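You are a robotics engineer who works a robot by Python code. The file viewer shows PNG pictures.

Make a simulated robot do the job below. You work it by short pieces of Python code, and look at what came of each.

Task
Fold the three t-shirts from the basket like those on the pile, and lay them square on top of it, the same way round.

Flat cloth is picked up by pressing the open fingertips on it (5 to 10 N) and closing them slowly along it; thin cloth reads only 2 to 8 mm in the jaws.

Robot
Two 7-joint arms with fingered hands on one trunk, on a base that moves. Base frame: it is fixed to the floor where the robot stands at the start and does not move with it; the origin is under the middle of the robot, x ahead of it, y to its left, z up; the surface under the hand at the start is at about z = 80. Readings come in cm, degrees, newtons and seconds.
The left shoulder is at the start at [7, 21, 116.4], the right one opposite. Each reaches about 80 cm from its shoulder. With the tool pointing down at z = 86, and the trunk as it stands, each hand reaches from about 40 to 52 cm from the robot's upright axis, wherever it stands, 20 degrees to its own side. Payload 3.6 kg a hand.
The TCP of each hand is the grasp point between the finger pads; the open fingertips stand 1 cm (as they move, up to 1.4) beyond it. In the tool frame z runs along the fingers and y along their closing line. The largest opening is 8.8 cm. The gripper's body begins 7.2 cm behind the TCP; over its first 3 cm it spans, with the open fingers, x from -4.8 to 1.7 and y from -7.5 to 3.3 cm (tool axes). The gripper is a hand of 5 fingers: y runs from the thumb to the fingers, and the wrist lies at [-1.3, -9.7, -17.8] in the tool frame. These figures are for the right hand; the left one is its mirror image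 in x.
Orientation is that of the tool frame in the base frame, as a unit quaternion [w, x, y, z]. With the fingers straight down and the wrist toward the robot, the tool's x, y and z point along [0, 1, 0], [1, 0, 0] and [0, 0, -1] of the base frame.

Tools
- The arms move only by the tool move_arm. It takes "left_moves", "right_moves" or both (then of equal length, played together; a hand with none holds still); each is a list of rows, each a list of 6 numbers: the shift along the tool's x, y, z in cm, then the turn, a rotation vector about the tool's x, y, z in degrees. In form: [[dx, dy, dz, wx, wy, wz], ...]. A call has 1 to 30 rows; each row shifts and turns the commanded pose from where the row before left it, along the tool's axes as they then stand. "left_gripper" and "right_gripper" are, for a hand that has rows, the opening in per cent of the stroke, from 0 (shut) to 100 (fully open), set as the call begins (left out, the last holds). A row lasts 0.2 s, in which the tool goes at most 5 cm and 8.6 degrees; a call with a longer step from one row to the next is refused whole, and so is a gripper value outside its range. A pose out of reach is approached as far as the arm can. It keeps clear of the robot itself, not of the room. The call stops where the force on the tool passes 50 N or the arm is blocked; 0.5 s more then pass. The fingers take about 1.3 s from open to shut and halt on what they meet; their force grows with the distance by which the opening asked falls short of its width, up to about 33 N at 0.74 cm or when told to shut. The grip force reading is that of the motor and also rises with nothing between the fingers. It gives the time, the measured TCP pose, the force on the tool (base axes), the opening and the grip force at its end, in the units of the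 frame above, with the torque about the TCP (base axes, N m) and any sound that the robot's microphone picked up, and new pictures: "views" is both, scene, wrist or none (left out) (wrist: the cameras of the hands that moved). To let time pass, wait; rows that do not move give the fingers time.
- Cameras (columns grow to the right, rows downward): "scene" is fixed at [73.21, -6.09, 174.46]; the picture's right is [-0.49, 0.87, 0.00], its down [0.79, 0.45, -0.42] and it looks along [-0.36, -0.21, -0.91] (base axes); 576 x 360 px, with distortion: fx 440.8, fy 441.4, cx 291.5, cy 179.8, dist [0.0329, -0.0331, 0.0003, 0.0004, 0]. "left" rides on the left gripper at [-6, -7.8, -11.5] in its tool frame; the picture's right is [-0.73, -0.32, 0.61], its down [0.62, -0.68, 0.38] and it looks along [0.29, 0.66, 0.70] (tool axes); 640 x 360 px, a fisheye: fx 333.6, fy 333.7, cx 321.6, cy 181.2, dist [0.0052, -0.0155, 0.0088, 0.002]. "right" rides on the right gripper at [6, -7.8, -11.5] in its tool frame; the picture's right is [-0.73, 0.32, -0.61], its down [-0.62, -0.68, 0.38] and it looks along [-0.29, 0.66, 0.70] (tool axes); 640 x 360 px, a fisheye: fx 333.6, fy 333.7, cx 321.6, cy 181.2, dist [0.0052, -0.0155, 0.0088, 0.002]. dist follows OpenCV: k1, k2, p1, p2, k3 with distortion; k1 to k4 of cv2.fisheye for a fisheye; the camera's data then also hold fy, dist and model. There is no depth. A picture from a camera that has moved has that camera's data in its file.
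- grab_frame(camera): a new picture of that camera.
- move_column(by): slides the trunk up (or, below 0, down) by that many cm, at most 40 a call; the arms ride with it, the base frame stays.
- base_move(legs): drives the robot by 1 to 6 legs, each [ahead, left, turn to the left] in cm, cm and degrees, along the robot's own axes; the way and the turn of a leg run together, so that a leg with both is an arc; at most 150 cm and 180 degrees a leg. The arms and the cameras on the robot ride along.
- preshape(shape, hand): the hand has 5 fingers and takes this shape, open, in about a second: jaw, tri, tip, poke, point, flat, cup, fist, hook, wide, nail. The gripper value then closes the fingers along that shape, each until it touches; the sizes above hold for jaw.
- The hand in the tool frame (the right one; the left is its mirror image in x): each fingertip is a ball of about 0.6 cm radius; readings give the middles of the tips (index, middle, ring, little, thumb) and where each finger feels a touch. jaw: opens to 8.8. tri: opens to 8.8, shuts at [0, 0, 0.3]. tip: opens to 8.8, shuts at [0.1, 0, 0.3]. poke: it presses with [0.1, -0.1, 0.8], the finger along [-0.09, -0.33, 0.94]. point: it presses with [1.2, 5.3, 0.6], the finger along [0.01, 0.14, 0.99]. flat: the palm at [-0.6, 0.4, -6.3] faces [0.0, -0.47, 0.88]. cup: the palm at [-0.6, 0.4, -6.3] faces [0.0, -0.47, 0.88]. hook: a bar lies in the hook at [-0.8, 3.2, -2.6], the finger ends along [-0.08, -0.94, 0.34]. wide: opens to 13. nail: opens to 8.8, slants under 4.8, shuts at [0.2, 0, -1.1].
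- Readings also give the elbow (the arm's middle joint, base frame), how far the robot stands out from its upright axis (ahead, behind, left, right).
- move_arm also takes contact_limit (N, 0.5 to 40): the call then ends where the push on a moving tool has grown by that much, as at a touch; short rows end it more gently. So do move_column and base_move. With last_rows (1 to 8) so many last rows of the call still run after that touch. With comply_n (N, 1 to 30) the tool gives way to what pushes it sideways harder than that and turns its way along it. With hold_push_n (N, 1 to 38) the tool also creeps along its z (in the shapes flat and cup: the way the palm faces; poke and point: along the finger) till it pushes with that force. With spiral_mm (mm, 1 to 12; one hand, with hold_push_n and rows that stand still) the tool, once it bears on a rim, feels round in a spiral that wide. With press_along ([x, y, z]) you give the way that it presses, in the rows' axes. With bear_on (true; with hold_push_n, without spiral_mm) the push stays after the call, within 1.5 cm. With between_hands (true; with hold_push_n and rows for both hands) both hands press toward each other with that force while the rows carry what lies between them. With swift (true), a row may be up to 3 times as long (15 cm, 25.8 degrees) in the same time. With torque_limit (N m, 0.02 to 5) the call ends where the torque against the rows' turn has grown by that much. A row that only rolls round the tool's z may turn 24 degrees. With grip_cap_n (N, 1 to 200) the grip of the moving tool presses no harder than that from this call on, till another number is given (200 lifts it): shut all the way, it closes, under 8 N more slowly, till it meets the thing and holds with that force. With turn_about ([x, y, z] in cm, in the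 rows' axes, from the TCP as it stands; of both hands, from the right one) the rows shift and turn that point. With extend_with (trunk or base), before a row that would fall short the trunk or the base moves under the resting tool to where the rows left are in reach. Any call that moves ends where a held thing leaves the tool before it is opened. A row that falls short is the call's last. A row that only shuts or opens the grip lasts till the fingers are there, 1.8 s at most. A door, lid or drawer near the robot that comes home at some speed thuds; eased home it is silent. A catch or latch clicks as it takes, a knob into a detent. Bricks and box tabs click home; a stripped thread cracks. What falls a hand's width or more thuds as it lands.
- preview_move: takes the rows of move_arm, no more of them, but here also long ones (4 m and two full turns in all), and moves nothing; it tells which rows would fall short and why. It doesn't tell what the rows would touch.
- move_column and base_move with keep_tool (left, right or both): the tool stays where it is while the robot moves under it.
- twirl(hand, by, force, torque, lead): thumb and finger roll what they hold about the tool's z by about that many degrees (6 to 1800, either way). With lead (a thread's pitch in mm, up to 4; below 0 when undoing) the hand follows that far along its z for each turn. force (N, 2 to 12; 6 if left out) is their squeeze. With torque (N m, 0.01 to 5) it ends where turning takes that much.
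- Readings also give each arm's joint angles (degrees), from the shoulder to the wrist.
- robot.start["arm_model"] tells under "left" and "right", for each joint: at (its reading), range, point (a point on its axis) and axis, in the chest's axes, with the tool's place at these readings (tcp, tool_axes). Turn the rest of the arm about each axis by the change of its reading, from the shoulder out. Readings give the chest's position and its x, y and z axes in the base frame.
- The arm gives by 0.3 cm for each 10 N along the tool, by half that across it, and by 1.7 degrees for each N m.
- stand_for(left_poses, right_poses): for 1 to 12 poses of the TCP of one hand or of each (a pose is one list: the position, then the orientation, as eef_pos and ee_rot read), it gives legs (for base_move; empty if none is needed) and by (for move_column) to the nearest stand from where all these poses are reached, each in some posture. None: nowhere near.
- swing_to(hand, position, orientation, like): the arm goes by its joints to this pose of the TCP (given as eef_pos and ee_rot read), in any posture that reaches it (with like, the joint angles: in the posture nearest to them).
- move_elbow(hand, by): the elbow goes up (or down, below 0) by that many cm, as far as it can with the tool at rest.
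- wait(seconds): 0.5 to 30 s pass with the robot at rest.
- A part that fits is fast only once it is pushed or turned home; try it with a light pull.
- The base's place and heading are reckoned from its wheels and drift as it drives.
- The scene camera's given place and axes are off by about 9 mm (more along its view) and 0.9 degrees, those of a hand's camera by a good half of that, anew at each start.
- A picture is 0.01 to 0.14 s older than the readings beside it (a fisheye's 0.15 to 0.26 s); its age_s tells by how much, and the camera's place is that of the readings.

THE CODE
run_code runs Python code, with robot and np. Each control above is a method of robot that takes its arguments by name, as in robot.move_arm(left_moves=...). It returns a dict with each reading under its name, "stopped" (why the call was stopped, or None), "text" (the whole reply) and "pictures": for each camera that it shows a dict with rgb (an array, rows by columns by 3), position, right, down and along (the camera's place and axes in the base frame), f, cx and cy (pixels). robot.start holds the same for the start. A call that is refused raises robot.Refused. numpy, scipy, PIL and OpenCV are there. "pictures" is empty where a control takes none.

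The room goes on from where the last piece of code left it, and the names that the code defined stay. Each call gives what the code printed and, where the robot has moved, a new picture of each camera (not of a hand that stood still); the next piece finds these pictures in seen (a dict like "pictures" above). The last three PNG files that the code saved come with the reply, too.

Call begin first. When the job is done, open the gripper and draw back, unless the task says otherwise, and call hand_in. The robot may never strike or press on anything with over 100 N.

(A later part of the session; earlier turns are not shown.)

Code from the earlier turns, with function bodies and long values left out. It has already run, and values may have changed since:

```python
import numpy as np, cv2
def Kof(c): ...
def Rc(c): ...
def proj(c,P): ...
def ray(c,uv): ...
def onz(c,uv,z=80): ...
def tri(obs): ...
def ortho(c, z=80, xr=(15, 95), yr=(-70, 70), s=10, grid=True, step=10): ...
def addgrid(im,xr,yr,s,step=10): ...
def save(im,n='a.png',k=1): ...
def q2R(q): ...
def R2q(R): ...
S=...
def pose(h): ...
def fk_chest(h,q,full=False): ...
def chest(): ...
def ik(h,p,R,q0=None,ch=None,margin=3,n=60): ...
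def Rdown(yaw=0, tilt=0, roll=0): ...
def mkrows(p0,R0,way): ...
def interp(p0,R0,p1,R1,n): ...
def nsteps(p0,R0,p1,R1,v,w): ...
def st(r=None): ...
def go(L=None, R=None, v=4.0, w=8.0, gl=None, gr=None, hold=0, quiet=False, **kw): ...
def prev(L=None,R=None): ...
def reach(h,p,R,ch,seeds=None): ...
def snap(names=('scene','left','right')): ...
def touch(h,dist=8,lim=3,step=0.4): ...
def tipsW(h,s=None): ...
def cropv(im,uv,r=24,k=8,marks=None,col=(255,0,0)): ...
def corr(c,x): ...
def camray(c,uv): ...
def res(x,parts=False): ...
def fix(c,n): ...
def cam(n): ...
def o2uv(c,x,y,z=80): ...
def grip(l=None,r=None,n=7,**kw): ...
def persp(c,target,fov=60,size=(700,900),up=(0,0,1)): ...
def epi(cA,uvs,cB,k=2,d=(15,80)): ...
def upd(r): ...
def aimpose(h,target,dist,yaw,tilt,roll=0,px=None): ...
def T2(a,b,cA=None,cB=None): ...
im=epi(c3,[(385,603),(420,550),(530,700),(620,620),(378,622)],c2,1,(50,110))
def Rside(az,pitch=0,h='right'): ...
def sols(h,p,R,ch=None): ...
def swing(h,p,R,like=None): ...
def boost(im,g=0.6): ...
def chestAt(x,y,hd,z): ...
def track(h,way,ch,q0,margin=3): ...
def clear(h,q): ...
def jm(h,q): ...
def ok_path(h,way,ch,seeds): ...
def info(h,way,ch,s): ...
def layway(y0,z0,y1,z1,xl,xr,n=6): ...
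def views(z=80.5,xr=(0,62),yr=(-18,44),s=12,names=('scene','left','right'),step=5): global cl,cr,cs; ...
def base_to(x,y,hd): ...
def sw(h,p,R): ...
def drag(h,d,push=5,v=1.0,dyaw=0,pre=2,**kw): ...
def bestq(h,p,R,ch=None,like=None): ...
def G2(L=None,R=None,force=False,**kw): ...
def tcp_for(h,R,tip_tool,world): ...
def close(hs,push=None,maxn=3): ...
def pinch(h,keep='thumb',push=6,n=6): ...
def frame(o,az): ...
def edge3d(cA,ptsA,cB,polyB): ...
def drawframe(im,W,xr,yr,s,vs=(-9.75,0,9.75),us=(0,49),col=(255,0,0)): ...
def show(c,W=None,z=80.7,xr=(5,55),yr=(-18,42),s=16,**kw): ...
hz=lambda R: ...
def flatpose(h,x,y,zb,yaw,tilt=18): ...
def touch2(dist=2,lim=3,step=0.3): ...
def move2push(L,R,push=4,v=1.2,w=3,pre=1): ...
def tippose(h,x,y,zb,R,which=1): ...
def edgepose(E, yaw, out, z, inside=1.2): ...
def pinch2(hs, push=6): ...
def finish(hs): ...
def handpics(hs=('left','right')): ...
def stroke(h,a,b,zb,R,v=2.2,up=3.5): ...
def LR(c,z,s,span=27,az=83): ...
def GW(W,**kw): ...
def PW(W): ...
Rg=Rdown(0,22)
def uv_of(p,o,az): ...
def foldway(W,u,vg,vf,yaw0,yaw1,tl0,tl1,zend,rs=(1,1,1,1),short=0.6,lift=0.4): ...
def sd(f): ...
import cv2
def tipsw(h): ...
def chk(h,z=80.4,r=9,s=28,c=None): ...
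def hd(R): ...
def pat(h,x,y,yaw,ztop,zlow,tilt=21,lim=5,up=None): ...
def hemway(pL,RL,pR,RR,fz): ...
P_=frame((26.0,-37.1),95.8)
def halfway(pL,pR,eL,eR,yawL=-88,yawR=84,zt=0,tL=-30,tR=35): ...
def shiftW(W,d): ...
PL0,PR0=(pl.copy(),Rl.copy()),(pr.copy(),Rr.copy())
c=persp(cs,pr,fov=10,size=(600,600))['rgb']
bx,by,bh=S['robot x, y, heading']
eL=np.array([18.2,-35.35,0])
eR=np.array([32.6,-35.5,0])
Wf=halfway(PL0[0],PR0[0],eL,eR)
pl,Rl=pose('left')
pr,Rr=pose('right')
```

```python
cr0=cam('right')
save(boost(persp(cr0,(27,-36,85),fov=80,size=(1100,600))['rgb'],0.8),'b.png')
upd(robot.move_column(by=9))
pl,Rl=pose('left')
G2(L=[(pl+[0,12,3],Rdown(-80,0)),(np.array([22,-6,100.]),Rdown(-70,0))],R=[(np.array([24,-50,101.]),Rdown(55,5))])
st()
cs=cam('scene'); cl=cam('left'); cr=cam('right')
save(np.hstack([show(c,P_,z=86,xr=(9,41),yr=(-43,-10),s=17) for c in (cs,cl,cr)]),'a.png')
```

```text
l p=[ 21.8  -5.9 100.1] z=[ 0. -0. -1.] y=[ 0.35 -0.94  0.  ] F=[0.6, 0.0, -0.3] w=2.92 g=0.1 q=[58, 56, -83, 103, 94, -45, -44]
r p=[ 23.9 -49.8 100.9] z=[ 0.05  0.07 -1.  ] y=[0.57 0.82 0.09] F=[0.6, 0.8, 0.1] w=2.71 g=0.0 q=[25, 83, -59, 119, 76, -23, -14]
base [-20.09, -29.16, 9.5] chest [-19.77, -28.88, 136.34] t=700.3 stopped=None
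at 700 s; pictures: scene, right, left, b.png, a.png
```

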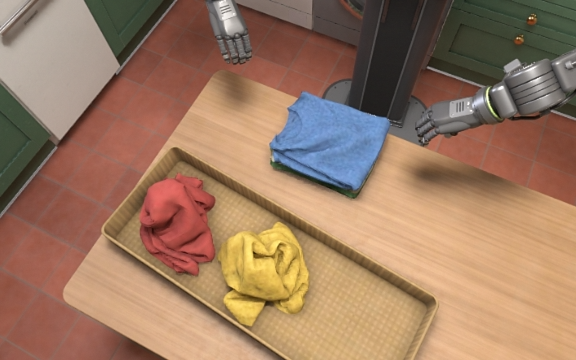

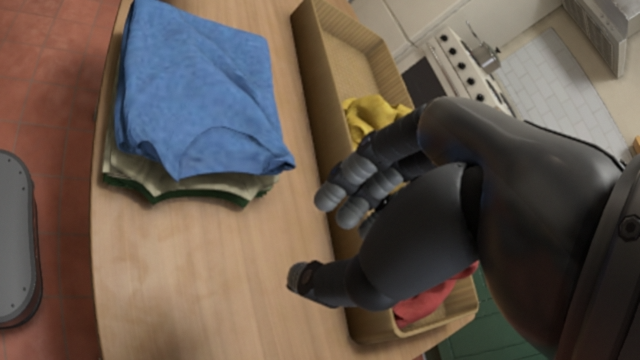

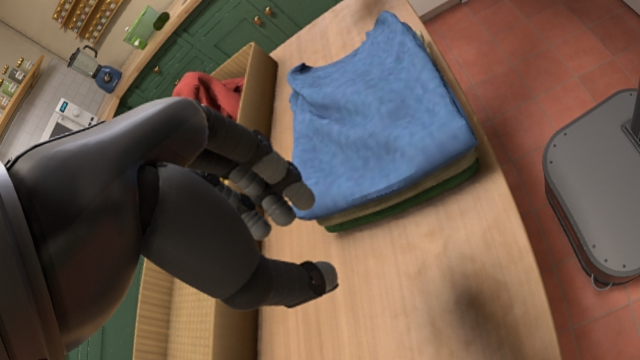

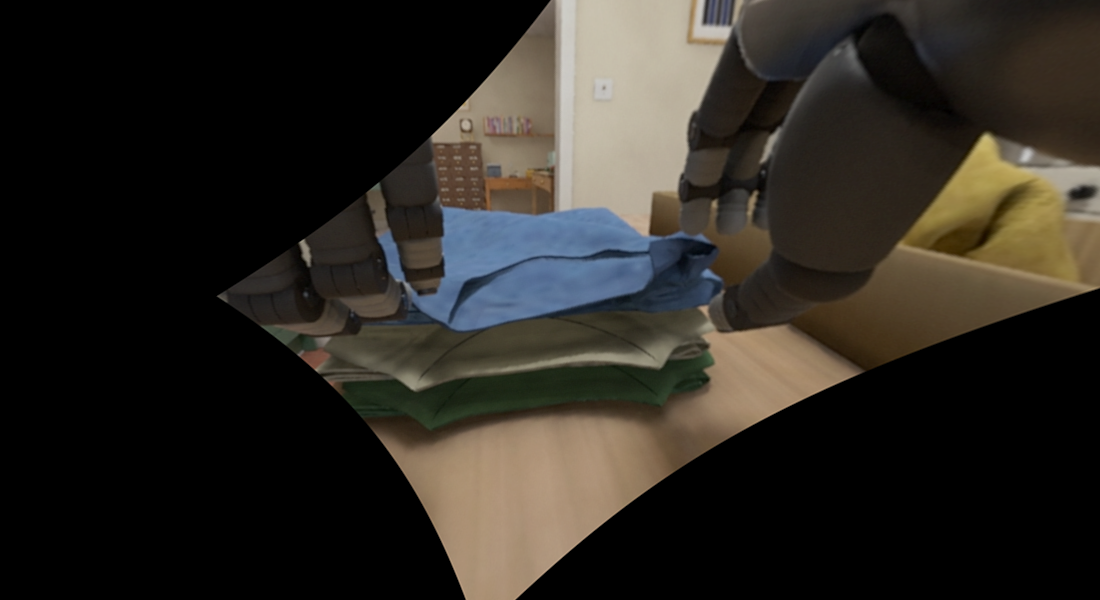

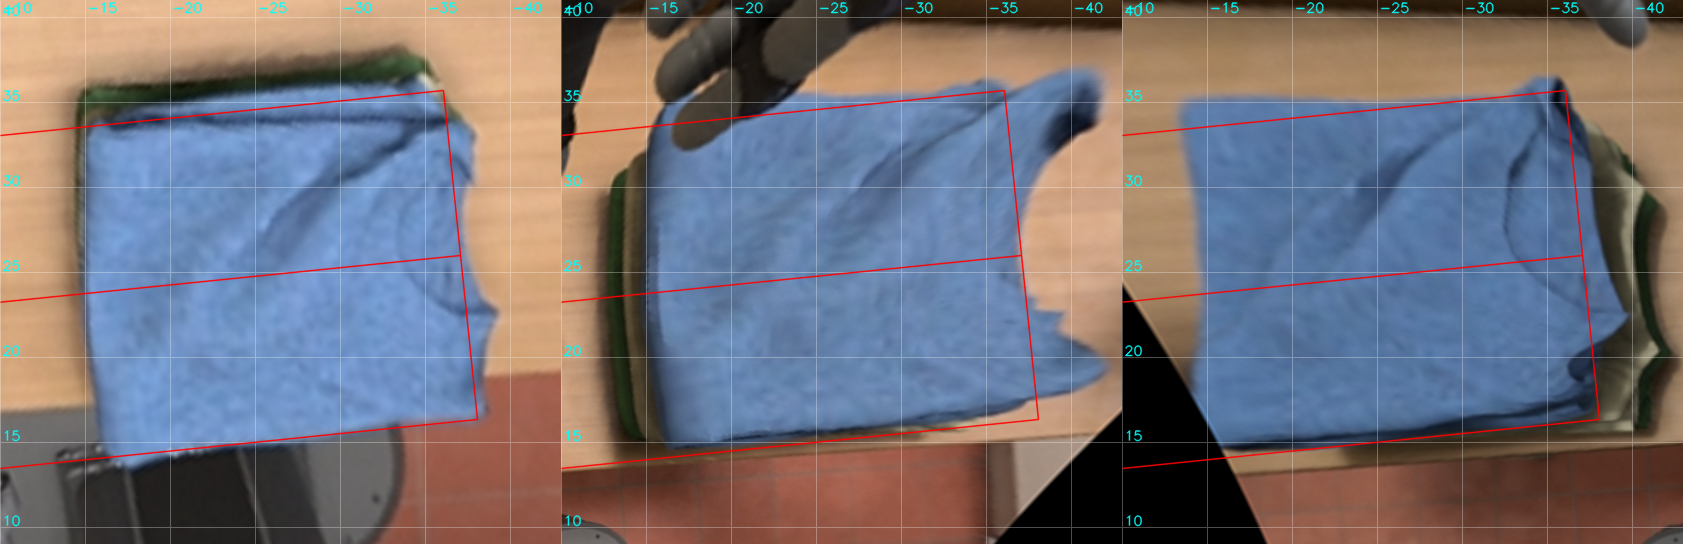

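```python
upd(robot.preshape(shape='flat',hand='right'))
upd(robot.move_column(by=-6))
p,R=flatpose('right',34.3,-35.6,95,10,21)
sw('right',p,R)
pat('right',34.6,-35.8,10,89.5,84.6,lim=4)
pat('right',19.8,-36.6,10,89.5,84.6,lim=4)
p,R=pose('right'); G2(R=[(p+[0,-14,8],R)])
cs=cam('scene'); cl=cam('left'); cr=cam('right')
save(np.hstack([show(c,P_,z=86,xr=(9,41),yr=(-43,-10),s=17) for c in (cs,cl,cr)]),'a.png')
```

```text
pat 34.6 -35.8 bottom z 84.82 [-0.5, 0.1, 3.2]
pat 19.8 -36.6 bottom z 84.8 [1.7, -0.5, 2.1]
at 718 s; pictures: scene, right, left, a.png
```

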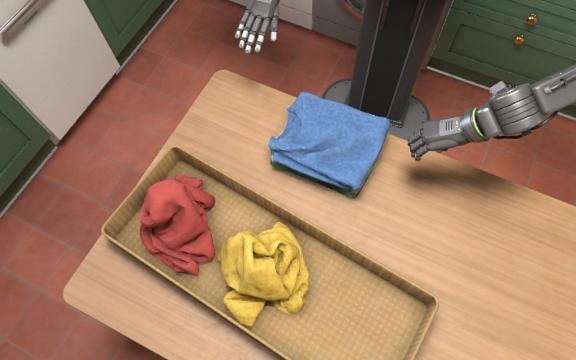

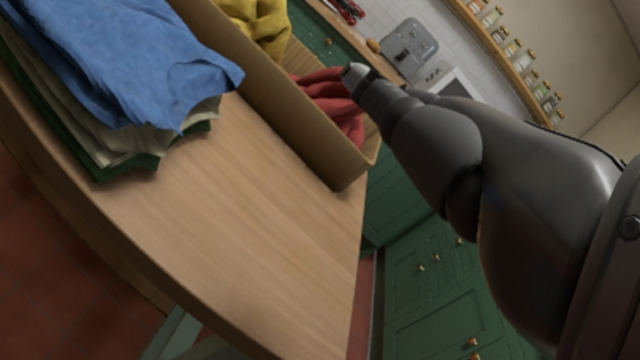

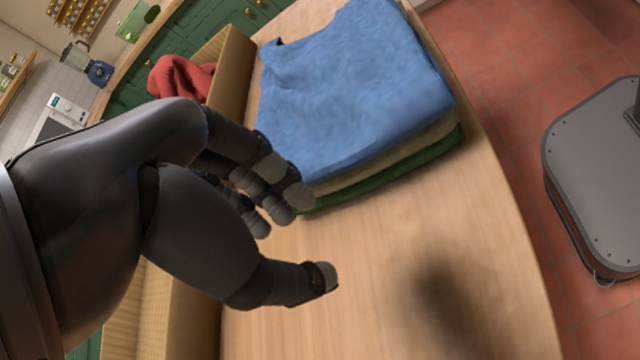

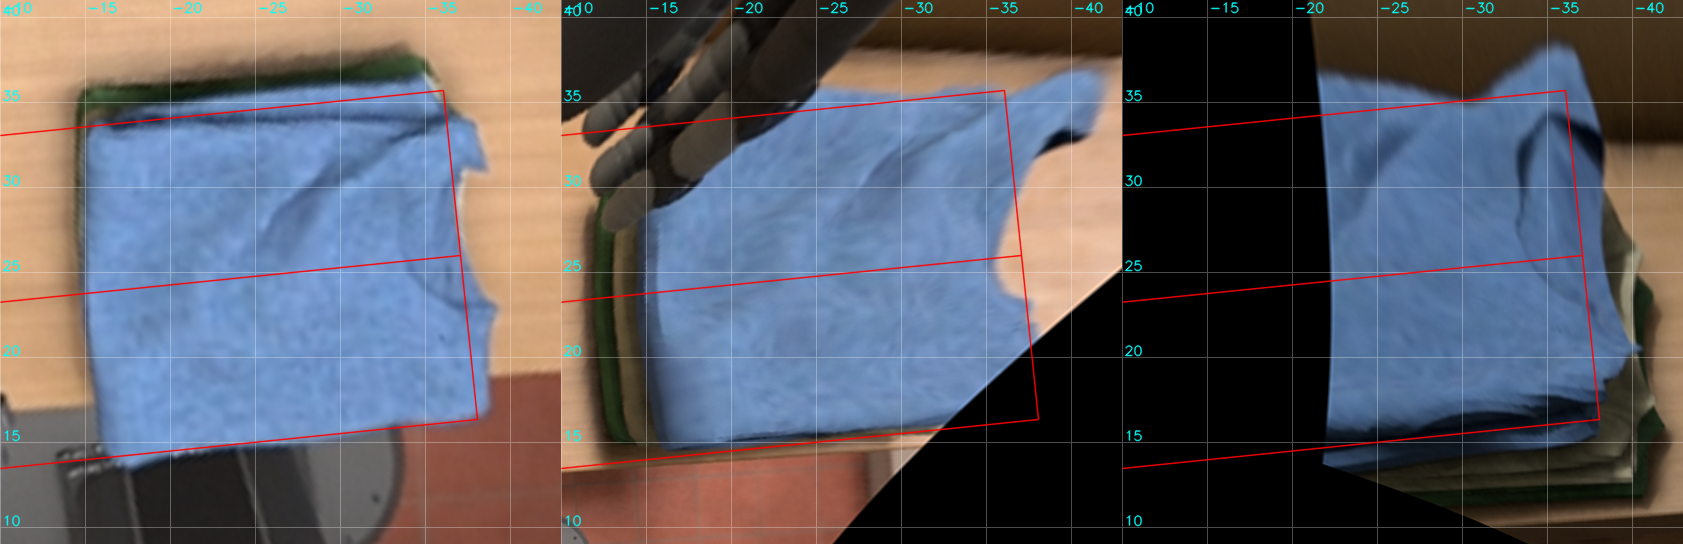

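```python
p,R=flatpose('right',31,-18.5,93,25,21); G2(R=[(p,R)])
pat('right',31.5,-18,25,88.5,84.6,lim=4)
pat('right',22,-18.5,25,88.5,84.6,lim=4)
p,R=pose('right'); G2(R=[(p+[0,-10,12],R)])
upd(robot.preshape(shape='jaw',hand='right'))
upd(robot.move_column(by=4))
G2(L=[(np.array([25,0,106.]),Rdown(-20,10))],R=[(np.array([25,-45,106.]),Rdown(10,10))])
base_to(-16,-30,0)
st()
for h,t in (('left',(57,-25,86)),('right',(57,-47,86))):
    p,R=aimpose(h,t,30,0,-5); print(h,np.round(p,1),bestq(h,p,R))
    p,R=aimpose(h,t,30,0,10); print(h,np.round(p,1),bestq(h,p,R))
```

```text
pat 31.5 -18 bottom z 84.87 [-0.2, -0.7, 3.1]
pat 22 -18.5 bottom z 84.88 [-1.0, 0.0, 0.6]
l p=[ 33.   -8.8 105.9] z=[ 0.15 -0.09 -0.98] y=[ 0.86 -0.49  0.17] F=[-0.5, 0.1, -0.8] w=2.92 g=0.1 q=[53, 69, -72, 121, 46, -40, 34]
r p=[ 25.6 -53.2 106.2] z=[ 0.17 -0.   -0.98] y=[0.98 0.01 0.17] F=[-0.7, 0.0, -0.4] w=8.16 g=0.0 q=[6, 65, -29, 141, 17, -71, 62]
base [-16.1, -29.55, 0.2] chest [-15.79, -29.73, 134.24] t=737.6 stopped=None
left [ 52.3 -19.  102.2] [ 70.61584162  16.60084748 -78.66510321  55.38748271  49.4537705
 -59.66420607  44.75847214]
left [ 48.2 -19.  100.4] [ 59.19886969  27.68796221 -76.33273595  81.93481244  21.2872714
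 -59.28457526  65.83740037]
right [ 52.2 -52.5 101.9] [ 70.58968753  32.12203058 -80.26382748  59.43314802  58.66632159
 -53.24962538  34.38122751]
right [ 48.3 -52.5 100.1] [ 58.13475738  44.00835198 -75.57879971  84.21984087  29.04088914
 -47.25181882  58.50866685]
at 738 s; pictures: scene, right, left
```

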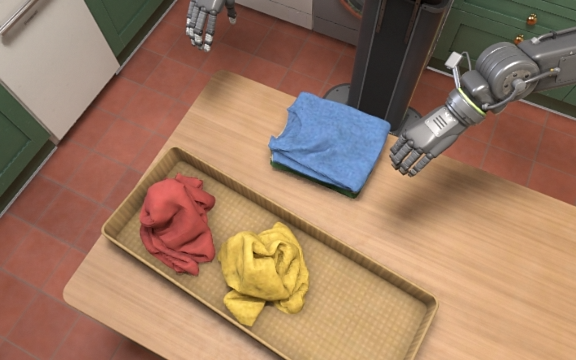

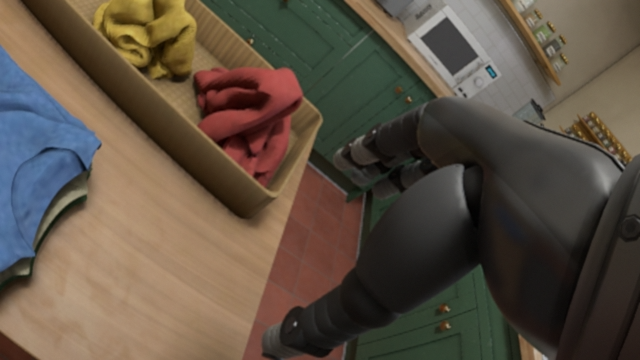

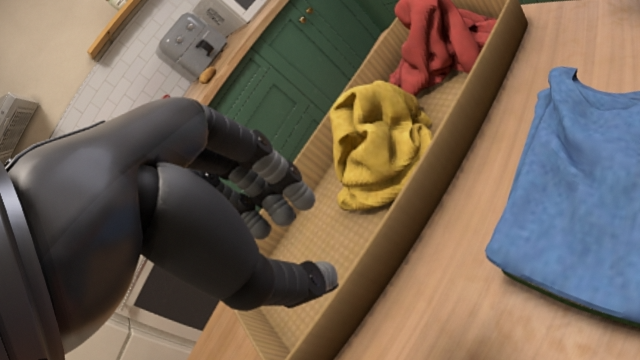

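```python
pL,RL=aimpose('left',(58,-24,86),29,0,-3); pR,RR=aimpose('right',(57,-46,86),29,0,-3)
G2(L=[(pL+[0,2,0],RL)],R=[(pR,RR)])
st()
cs=cam('scene'); cl=cam('left'); cr=cam('right')
save(np.hstack([ortho(c,86,xr=(43,73),yr=(-39,-11),s=28,step=5) for c in (cs,cl)]),'a.png')
save(np.hstack([ortho(c,86,xr=(43,73),yr=(-61,-33),s=28,step=5) for c in (cs,cr)]),'b.png')
```

```text
l p=[ 53.1 -16.1 101.1] z=[-0.05  0.   -1.  ] y=[ 1.    0.   -0.05] F=[0.2, 0.3, 0.8] w=2.92 g=0.1 q=[66, 20, -71, 57, 44, -58, 41]
r p=[ 52.  -51.4 100.8] z=[-0.05 -0.   -1.  ] y=[ 1.    0.   -0.05] F=[-0.3, -0.1, 0.4] w=8.16 g=0.0 q=[51, 24, -41, 64, 32, -65, 24]
base [-16.1, -29.55, 0.2] chest [-15.46, -29.84, 134.34] t=742.6 stopped=None
at 743 s; pictures: scene, right, left, a.png, b.png
```

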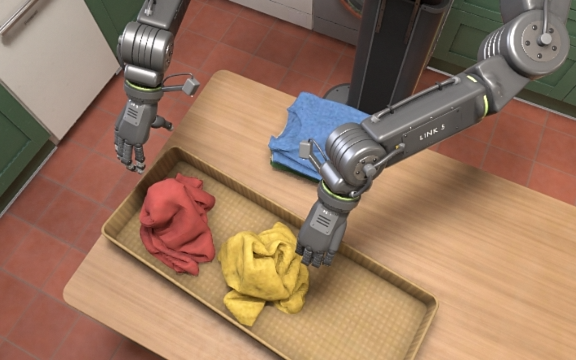

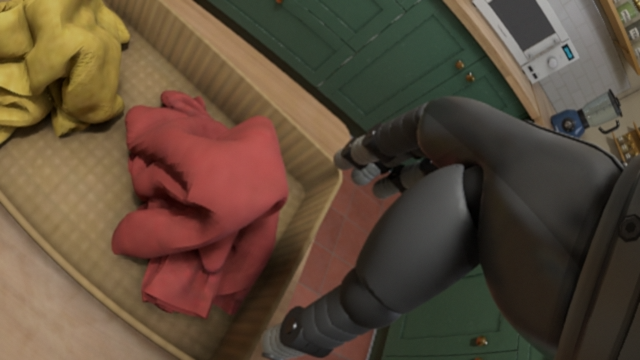

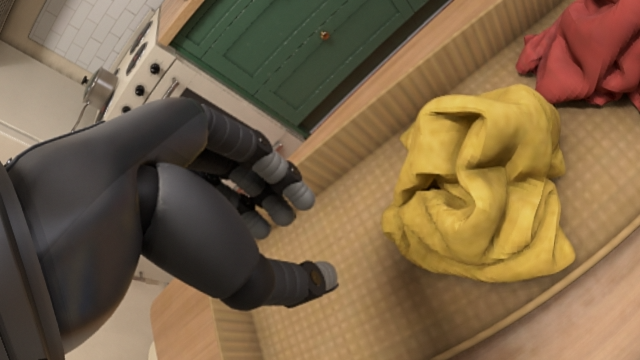

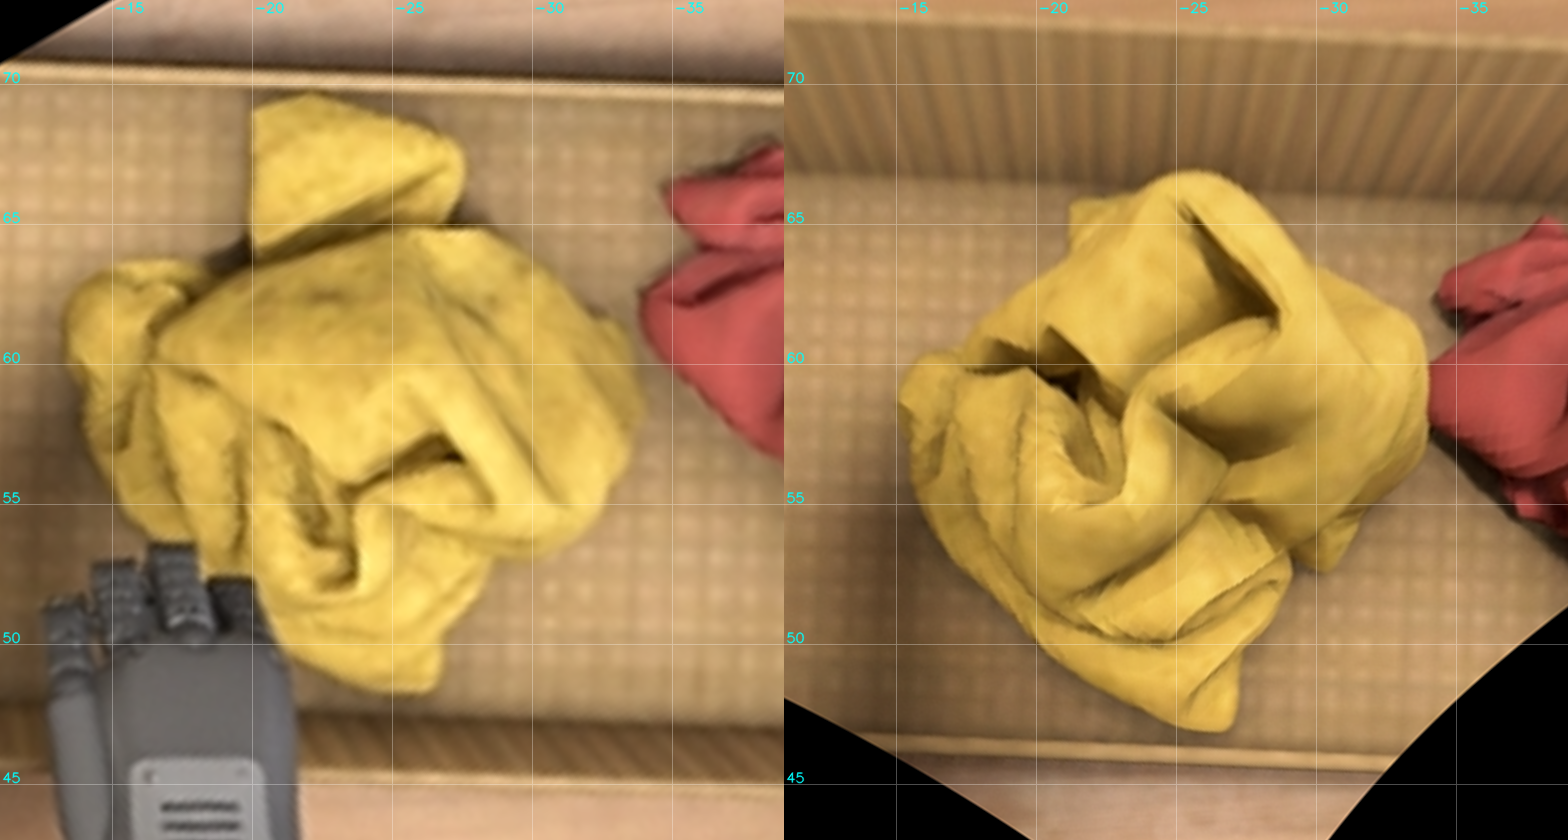

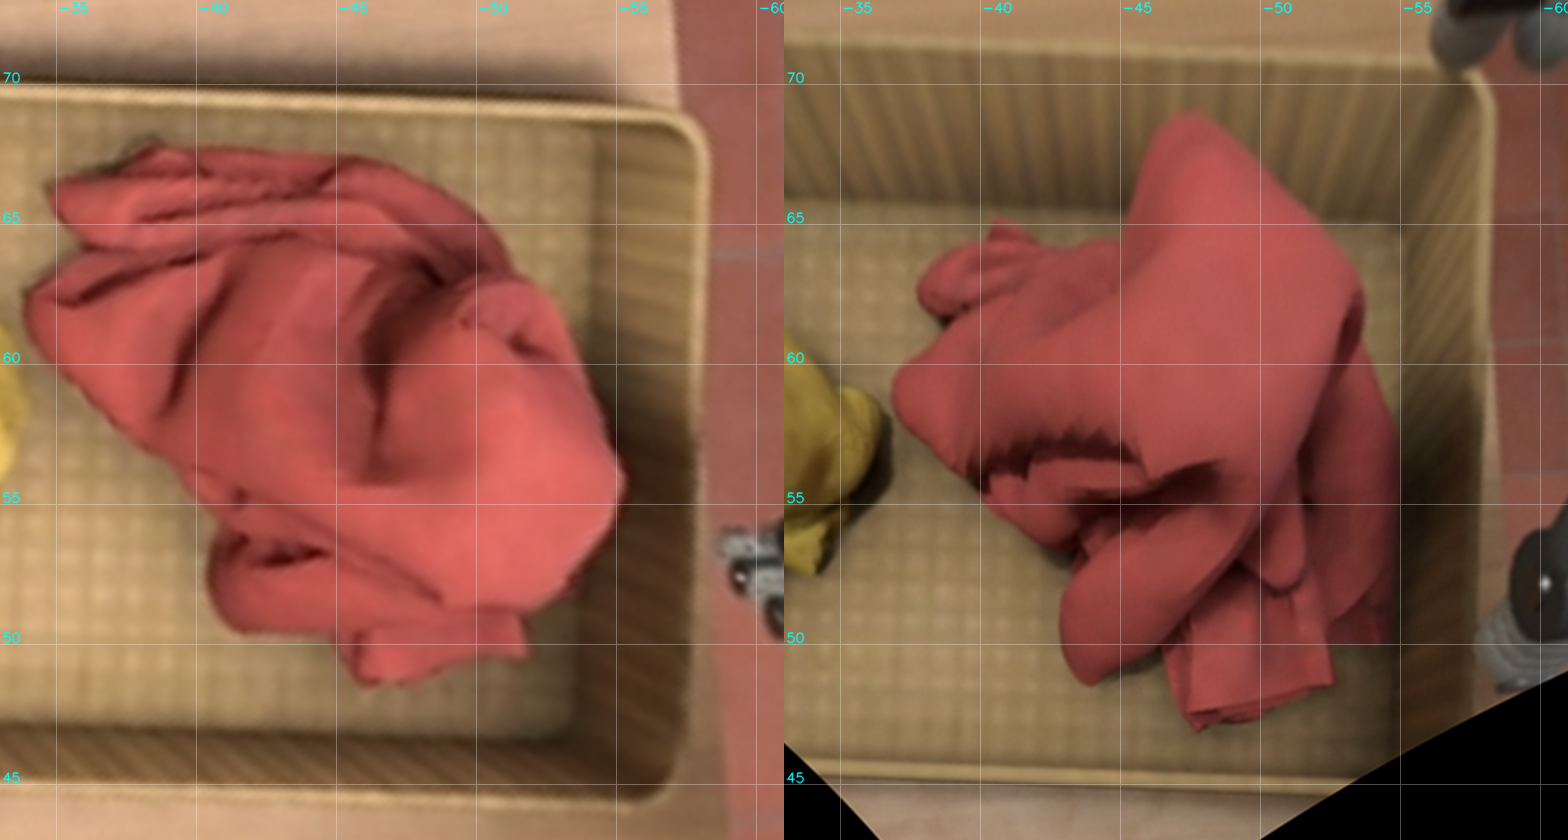

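```python
pL,RL=aimpose('left',(53,-25,85),21,-15,5)
print(pL)
pL[2]=max(pL[2],95)
G2(L=[(pL,RL)],R=[(np.array([30,-52,104.]),Rdown(10,10))])
st()
cl2=cam('left')
save(persp(cl2,(55,-25,85),fov=60,size=(1000,900),up=(1,0,0))['rgb'],'a.png')
```

```text
[ 52.15362227 -18.41485724  92.64804778]
l p=[ 52.2 -18.3  95.1] z=[ 0.09 -0.02 -1.  ] y=[ 0.96 -0.26  0.09] F=[-0.8, 0.1, -0.2] w=2.92 g=0.0 q=[59, 21, -74, 57, 43, -39, 32]
r p=[ 30.2 -52.2 103.9] z=[ 0.17  0.03 -0.98] y=[0.97 0.17 0.17] F=[0.1, 1.0, -0.5] w=8.16 g=0.1 q=[12, 60, -32, 130, 24, -62, 47]
base [-16.1, -29.55, 0.2] chest [-15.65, -29.78, 134.08] t=746.8 stopped=None
at 747 s; pictures: scene, right, left, a.png
```

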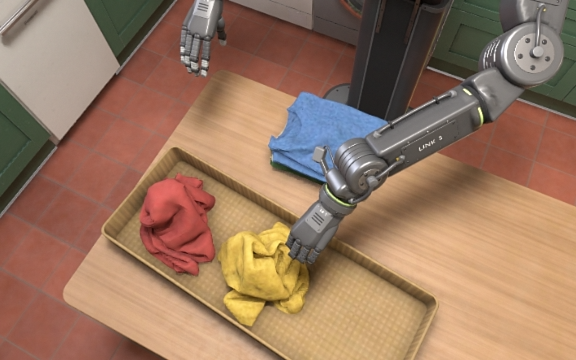

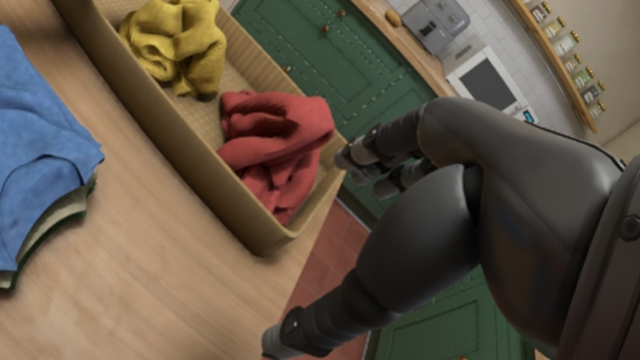

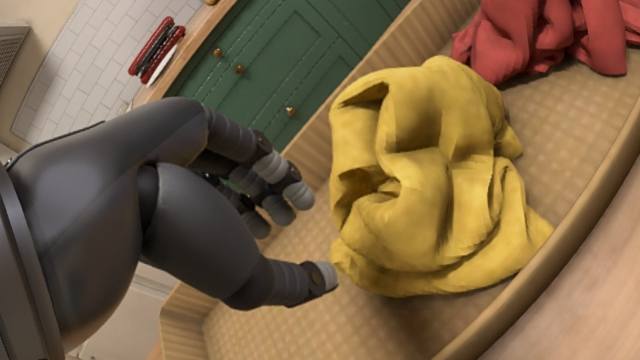

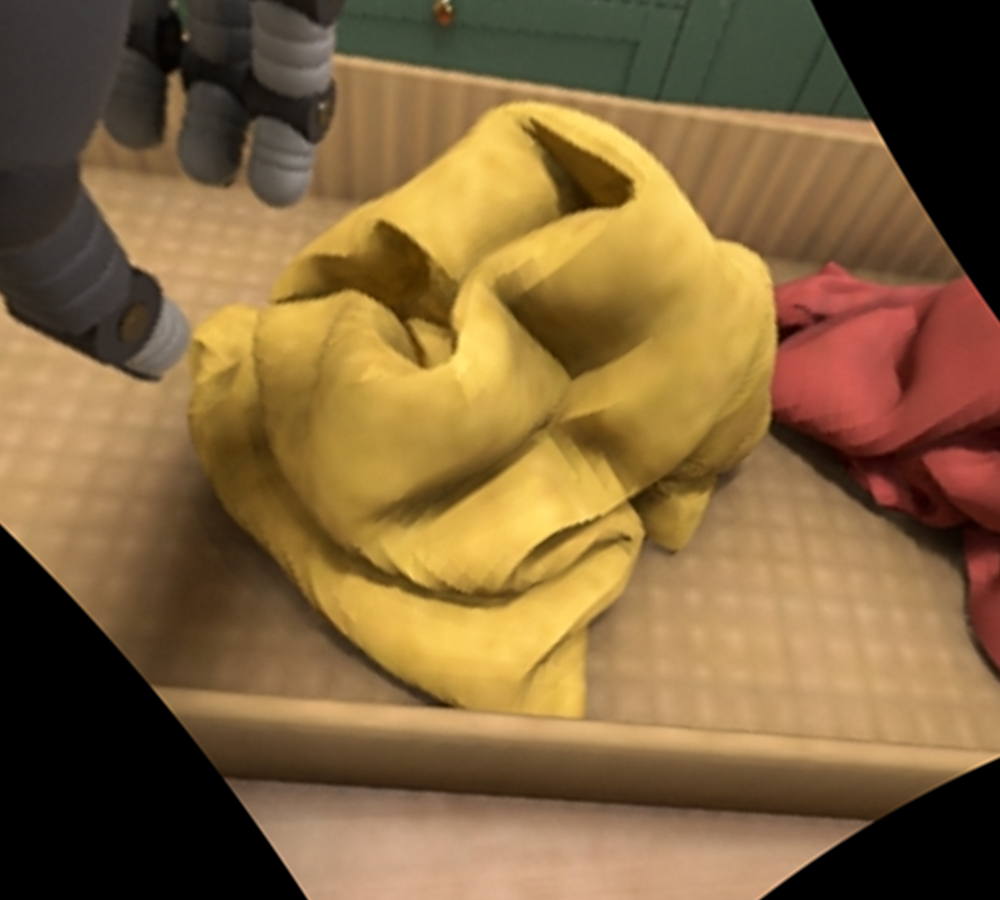

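```python
p,R=pose('left'); G2(L=[(p+[0,0,14],Rdown(-40,15))],R=[(np.array([22,-55,112.]),Rdown(10,20))])
upd(robot.move_column(by=-11))
Rg=Rdown(-55,15); pg=np.array([55.6,-23.2,88.8])
print(prev(L=[(pg+[0,0,6],Rg),(pg,Rg)]).split('fingertips')[0])
G2(L=[(pg+[-1,1,6],Rg)],gl=48,hold=2)
st()
c=cam('left'); im=c['rgb'].copy()
for t in S['left_fingertips']:
    u=proj(c,pg+Rg@np.array(t)); u=np.ravel(u); cv2.circle(im,(int(u[0]),int(u[1])),4,(255,0,0),1)
save(im,'a.png',2)
```

```text
Traceback (most recent call last):
  File "code167", line 1, in <module>
    p,R=pose('left'); G2(L=[(p+[0,0,14],Rdown(-40,15))],R=[(np.array([22,-55,112.]),Rdown(10,20))])
                      ~~^^^^^^^^^^^^^^^^^^^^^^^^^^^^^^^^^^^^^^^^^^^^^^^^^^^^^^^^^^^^^^^^^^^^^^^^^^^
  File "code50", line 25, in G2
    if not tx.startswith('every') and not force: raise RuntimeError('\n'.join(l for l in tx.split('\n') if 'fingertips' not in l))
                                                 ^^^^^^^^^^^^^^^^^^^^^^^^^^^^^^^^^^^^^^^^^^^^^^^^^^^^^^^^^^^^^^^^^^^^^^^^^^^^^^^^^
RuntimeError: right hand would fall short: row 1 (row 1: joint 4 at its end (1 is at the shoulder); short by 5.1 cm and 5.0 degrees; the last pose is in reach with the trunk moved by -25.0 cm; with extend_with the robot looks for a place from which the rows are in reach)
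at 749 s; pictures: scene
```

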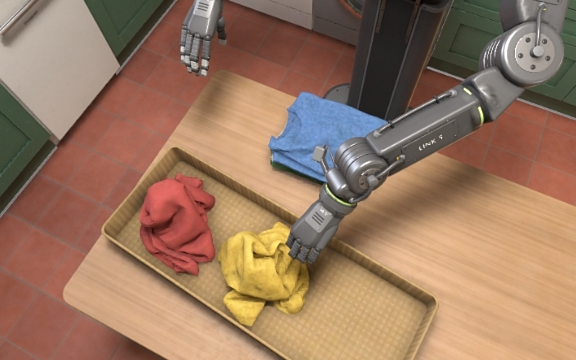

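```python
p,R=pose('left'); G2(L=[(p+[0,0,14],Rdown(-40,15))],R=[(np.array([32,-62,110.]),Rdown(0,15))])
upd(robot.move_column(by=-11))
Rg=Rdown(-55,15); pg=np.array([55.6,-23.2,88.8])
print(prev(L=[(pg+[0,0,6],Rg),(pg,Rg)]).split('fingertips')[0])
G2(L=[(pg+[-1,1,6],Rg)],gl=48,hold=2)
st()
c=cam('left'); im=c['rgb'].copy()
for t in S['left_fingertips']:
    u=proj(c,pg+Rg@np.array(t)); u=np.ravel(u); cv2.circle(im,(int(u[0]),int(u[1])),4,(255,0,0),1)
save(im,'a.png',2)
```

```text
left hand would fall short: row 2 (row 2: the arm is stretched; short by 2.1 cm and 0.0 degrees; the last pose is in reach with the trunk moved by -5.0 cm; with extend_with the robot looks for a place from which the rows are in reach)
left 
l p=[ 54.6 -22.1  94.6] z=[ 0.15 -0.21 -0.97] y=[ 0.55 -0.79  0.25] F=[0.0, 0.6, -0.5] w=4.11 g=0.2 q=[68, 16, -63, 40, 99, -47, -52]
r p=[ 31.8 -62.   99.2] z=[ 0.26 -0.   -0.97] y=[0.97 0.   0.26] F=[0.5, -0.6, -0.1] w=8.16 g=0.0 q=[5, 79, -19, 130, 30, -52, 59]
base [-16.1, -29.55, 0.2] chest [-15.66, -29.76, 123.14] t=756.4 stopped=None
at 757 s; pictures: scene, right, left, a.png
```

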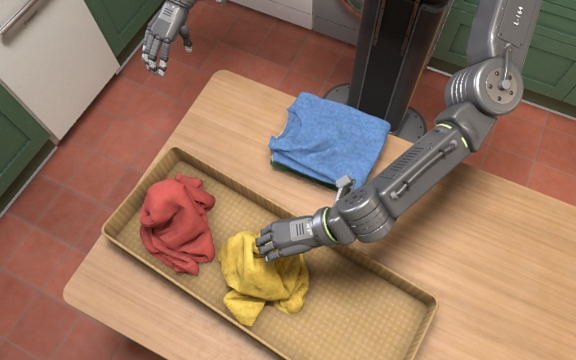

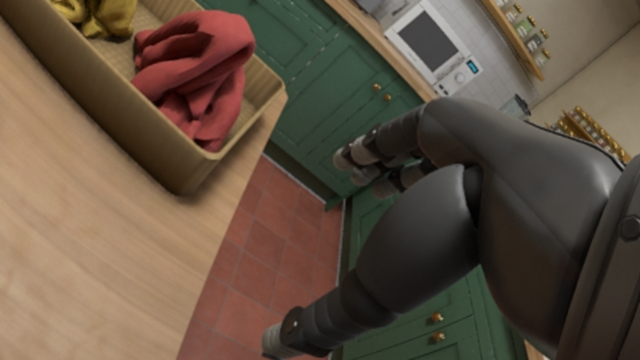

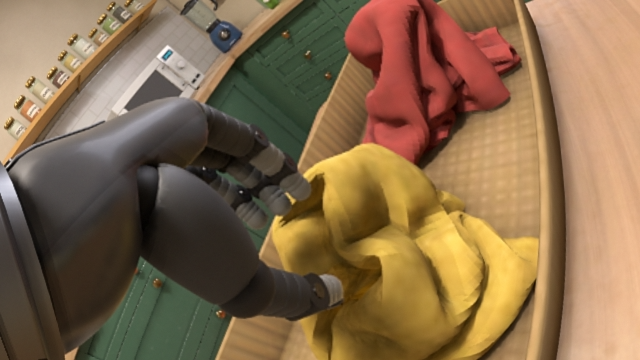

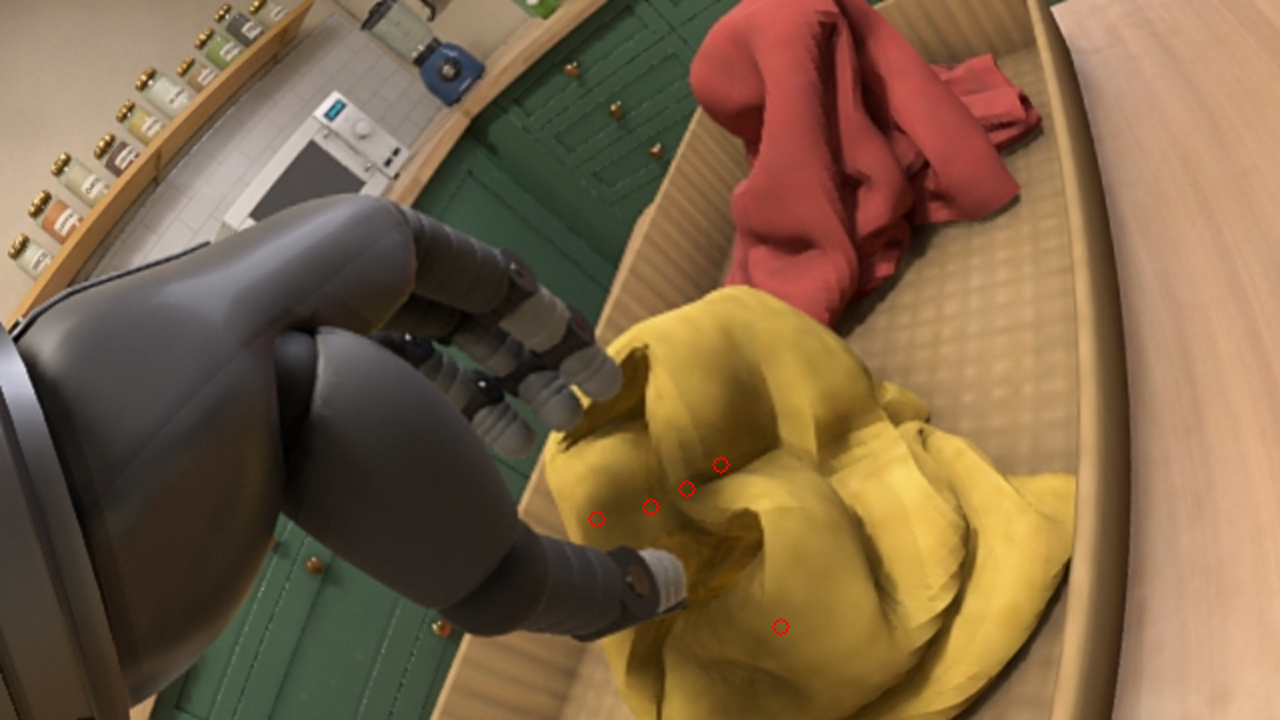

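```python
G2(L=[(pg+[-0.3,0.3,5.8],Rg)])
upd(robot.move_column(by=-6.3))
grip(l=0,n=6,grip_cap_n=14)
st()
upd(robot.move_column(by=14))
st()
```

```text
l p=[ 55.4 -23.1  88.6] z=[ 0.15 -0.22 -0.96] y=[ 0.55 -0.79  0.26] F=[0.0, 0.2, 1.0] w=0.00 g=2.1 q=[69, 13, -62, 34, 101, -47, -55]
r p=[ 32.  -62.   92.9] z=[ 0.26 -0.   -0.97] y=[0.97 0.   0.26] F=[-0.2, 0.2, 0.4] w=8.16 g=0.0 q=[4, 79, -18, 130, 30, -52, 59]
base [-16.1, -29.55, 0.2] chest [-15.58, -29.87, 116.76] t=763.1 stopped=None
l p=[ 55.4 -23.  102.4] z=[ 0.15 -0.22 -0.96] y=[ 0.55 -0.79  0.26] F=[-0.4, 0.3, 1.1] w=0.00 g=14.0 q=[69, 13, -62, 35, 100, -47, -55]
r p=[ 32.  -62.1 106.8] z=[ 0.26 -0.   -0.97] y=[0.97 0.   0.26] F=[-0.5, 0.2, -0.5] w=8.16 g=0.0 q=[4, 79, -19, 130, 30, -52, 59]
base [-16.1, -29.55, 0.2] chest [-15.71, -29.87, 130.9] t=765.8 stopped=None
at 766 s; pictures: scene, right, left
```

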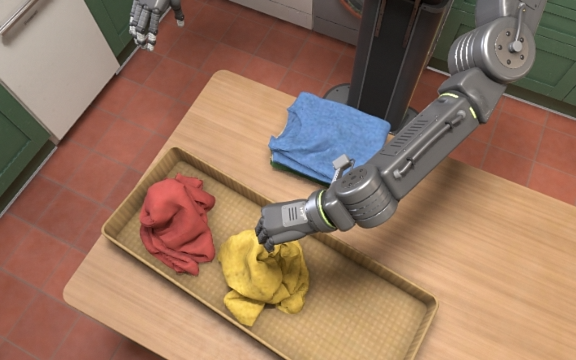

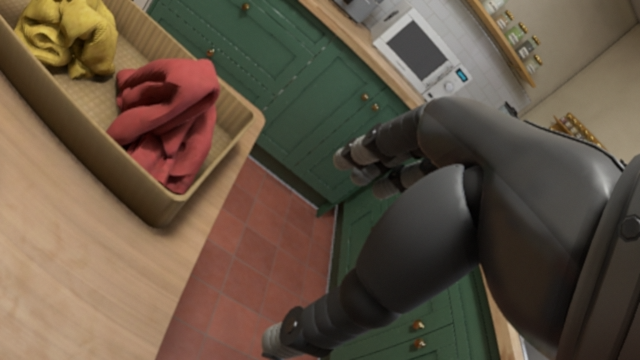

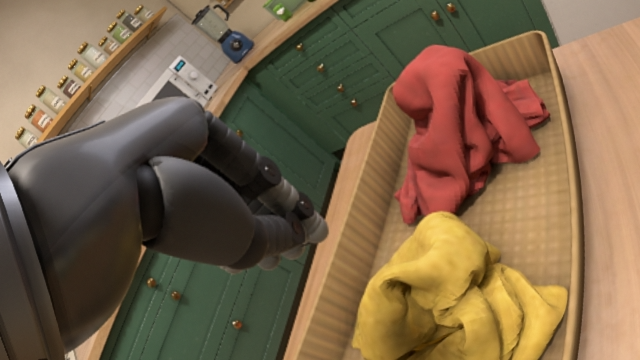

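```python
grip(l=62,n=4)
upd(robot.move_column(by=-17.2))
st()
a=cam('left')['rgb']
grip(l=0,n=7,grip_cap_n=14)
st()
upd(robot.move_column(by=14))
st()
save(a,'a.png',1)
```

```text
l p=[ 55.2 -23.1  85.4] z=[ 0.15 -0.22 -0.96] y=[ 0.55 -0.79  0.26] F=[0.5, 0.0, 1.4] w=5.32 g=0.0 q=[69, 13, -63, 34, 101, -47, -55]
r p=[ 31.9 -61.8  89.7] z=[ 0.26 -0.   -0.97] y=[0.97 0.   0.26] F=[-0.2, 0.3, 0.0] w=8.16 g=0.0 q=[4, 79, -18, 130, 30, -52, 59]
base [-16.1, -29.55, 0.2] chest [-15.7, -29.79, 113.47] t=772.5 stopped=None
l p=[ 55.2 -23.1  85.4] z=[ 0.15 -0.21 -0.97] y=[ 0.55 -0.79  0.26] F=[0.1, -0.5, 1.7] w=0.60 g=0.0 q=[69, 13, -63, 34, 101, -47, -55]
r p=[ 31.9 -61.9  89.8] z=[ 0.26 -0.   -0.97] y=[0.97 0.   0.26] F=[0.3, -0.1, 0.1] w=8.16 g=0.0 q=[4, 79, -18, 130, 30, -52, 59]
base [-16.1, -29.55, 0.2] chest [-15.69, -29.8, 113.46] t=774.8 stopped=None
l p=[ 55.4 -23.   99.1] z=[ 0.15 -0.21 -0.97] y=[ 0.55 -0.79  0.26] F=[0.9, 0.5, -0.3] w=0.11 g=13.7 q=[69, 13, -62, 35, 100, -47, -55]
r p=[ 31.8 -62.  103.7] z=[ 0.26 -0.   -0.97] y=[0.97 0.   0.26] F=[0.6, 0.3, -0.2] w=8.16 g=0.0 q=[4, 79, -18, 130, 30, -52, 59]
base [-16.1, -29.55, 0.2] chest [-15.69, -29.91, 127.6] t=777.1 stopped=None
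at 777 s; pictures: scene, right, left, a.png
```

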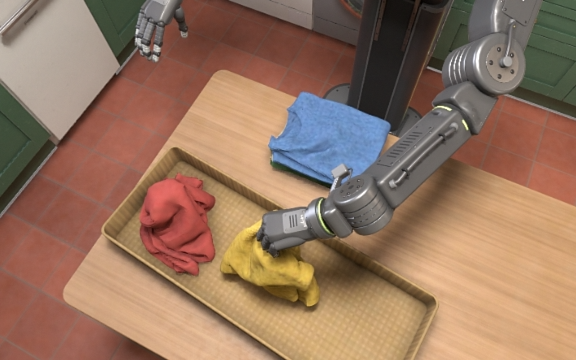

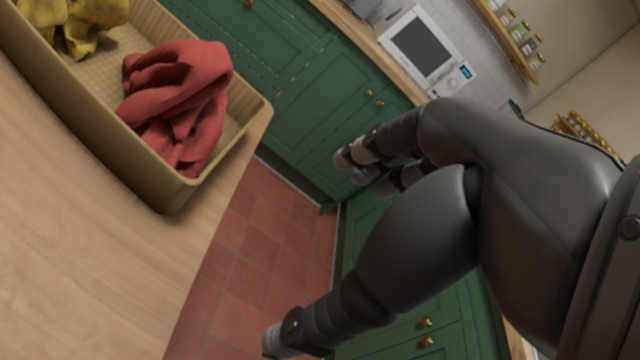

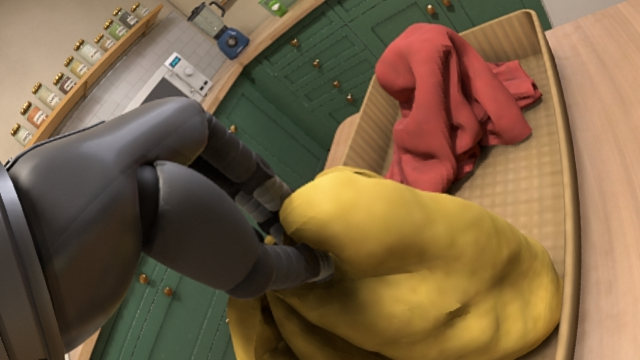

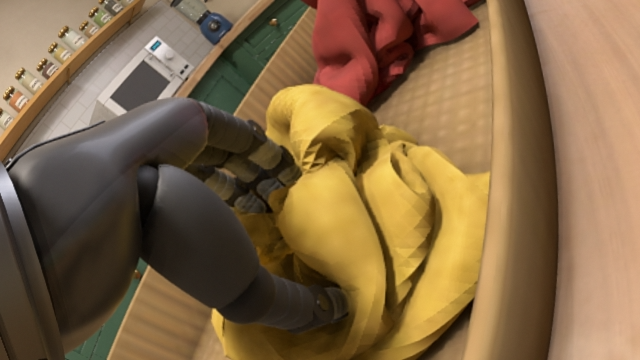

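```python
upd(robot.move_column(by=12))
G2(L=[(np.array([55,-20,122.]),Rdown(-45,30)),(np.array([54,-14,136.]),Rdown(-35,45))],v=3.5)
st()
```

```text
l p=[ 54.  -14.1 136. ] z=[ 0.58 -0.4  -0.71] y=[ 0.58 -0.4   0.71] F=[-0.1, -0.3, -1.2] w=0.00 g=13.9 q=[72, 45, -57, 85, 78, -26, -2]
r p=[ 32.  -61.9 115.8] z=[ 0.26 -0.01 -0.97] y=[0.97 0.   0.26] F=[1.0, 0.5, -0.3] w=8.16 g=0.1 q=[5, 79, -18, 130, 30, -52, 59]
base [-16.1, -29.55, 0.2] chest [-15.58, -29.89, 139.53] t=784.7 stopped=None
at 785 s; pictures: scene, right, left
```

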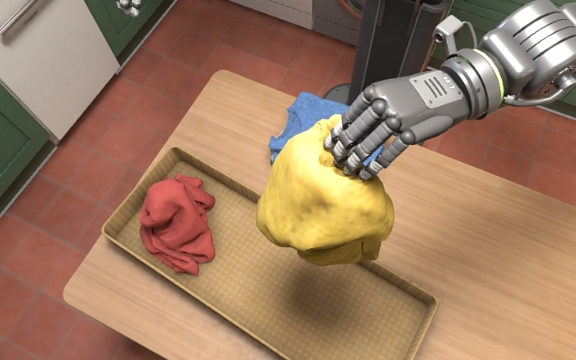

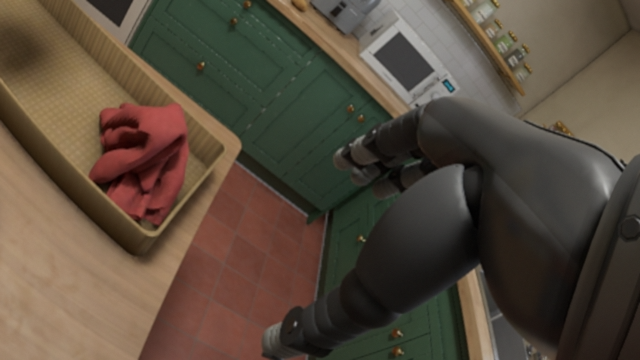

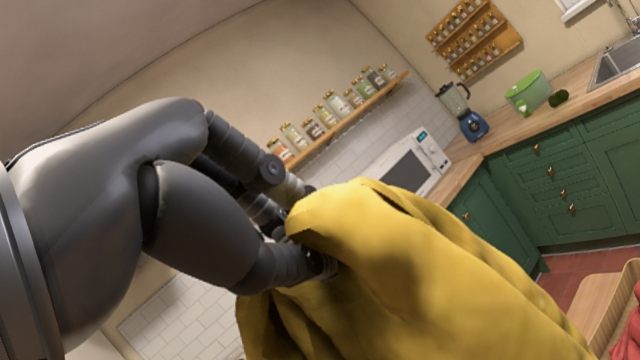

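```python
base_to(-17,8,0)
G2(L=[(np.array([34,16,138.]),Rdown(-40,50))],v=3)
st()
for yaw,tilt in [(50,45),(60,45),(40,45)]:
    p,R=aimpose('right',(34,16,115),45,yaw,tilt); print(np.round(p,1),bestq('right',p,R))
```

```text
l p=[ 33.9  15.7 137.9] z=[ 0.59 -0.49 -0.64] y=[ 0.49 -0.42  0.77] F=[0.0, 0.2, -0.7] w=0.00 g=13.7 q=[53, 55, -42, 132, 39, -39, 40]
r p=[ 31.2 -24.6 115.8] z=[ 0.26 -0.   -0.97] y=[0.97 0.01 0.26] F=[0.1, 0.7, 1.0] w=8.16 g=0.1 q=[5, 79, -18, 130, 30, -52, 59]
base [-17.04, 6.99, 0.8] chest [-16.72, 6.85, 139.61] t=792.1 stopped=None
[ 19.  -10.  125.9] None
[ 23.8 -12.2 125.9] [ 50.71888319  94.62586594 -69.63471838 130.22706809   8.60008104
  22.73964449  66.67069848]
[ 14.7  -7.  125.9] None
at 792 s; pictures: scene, right, left
```

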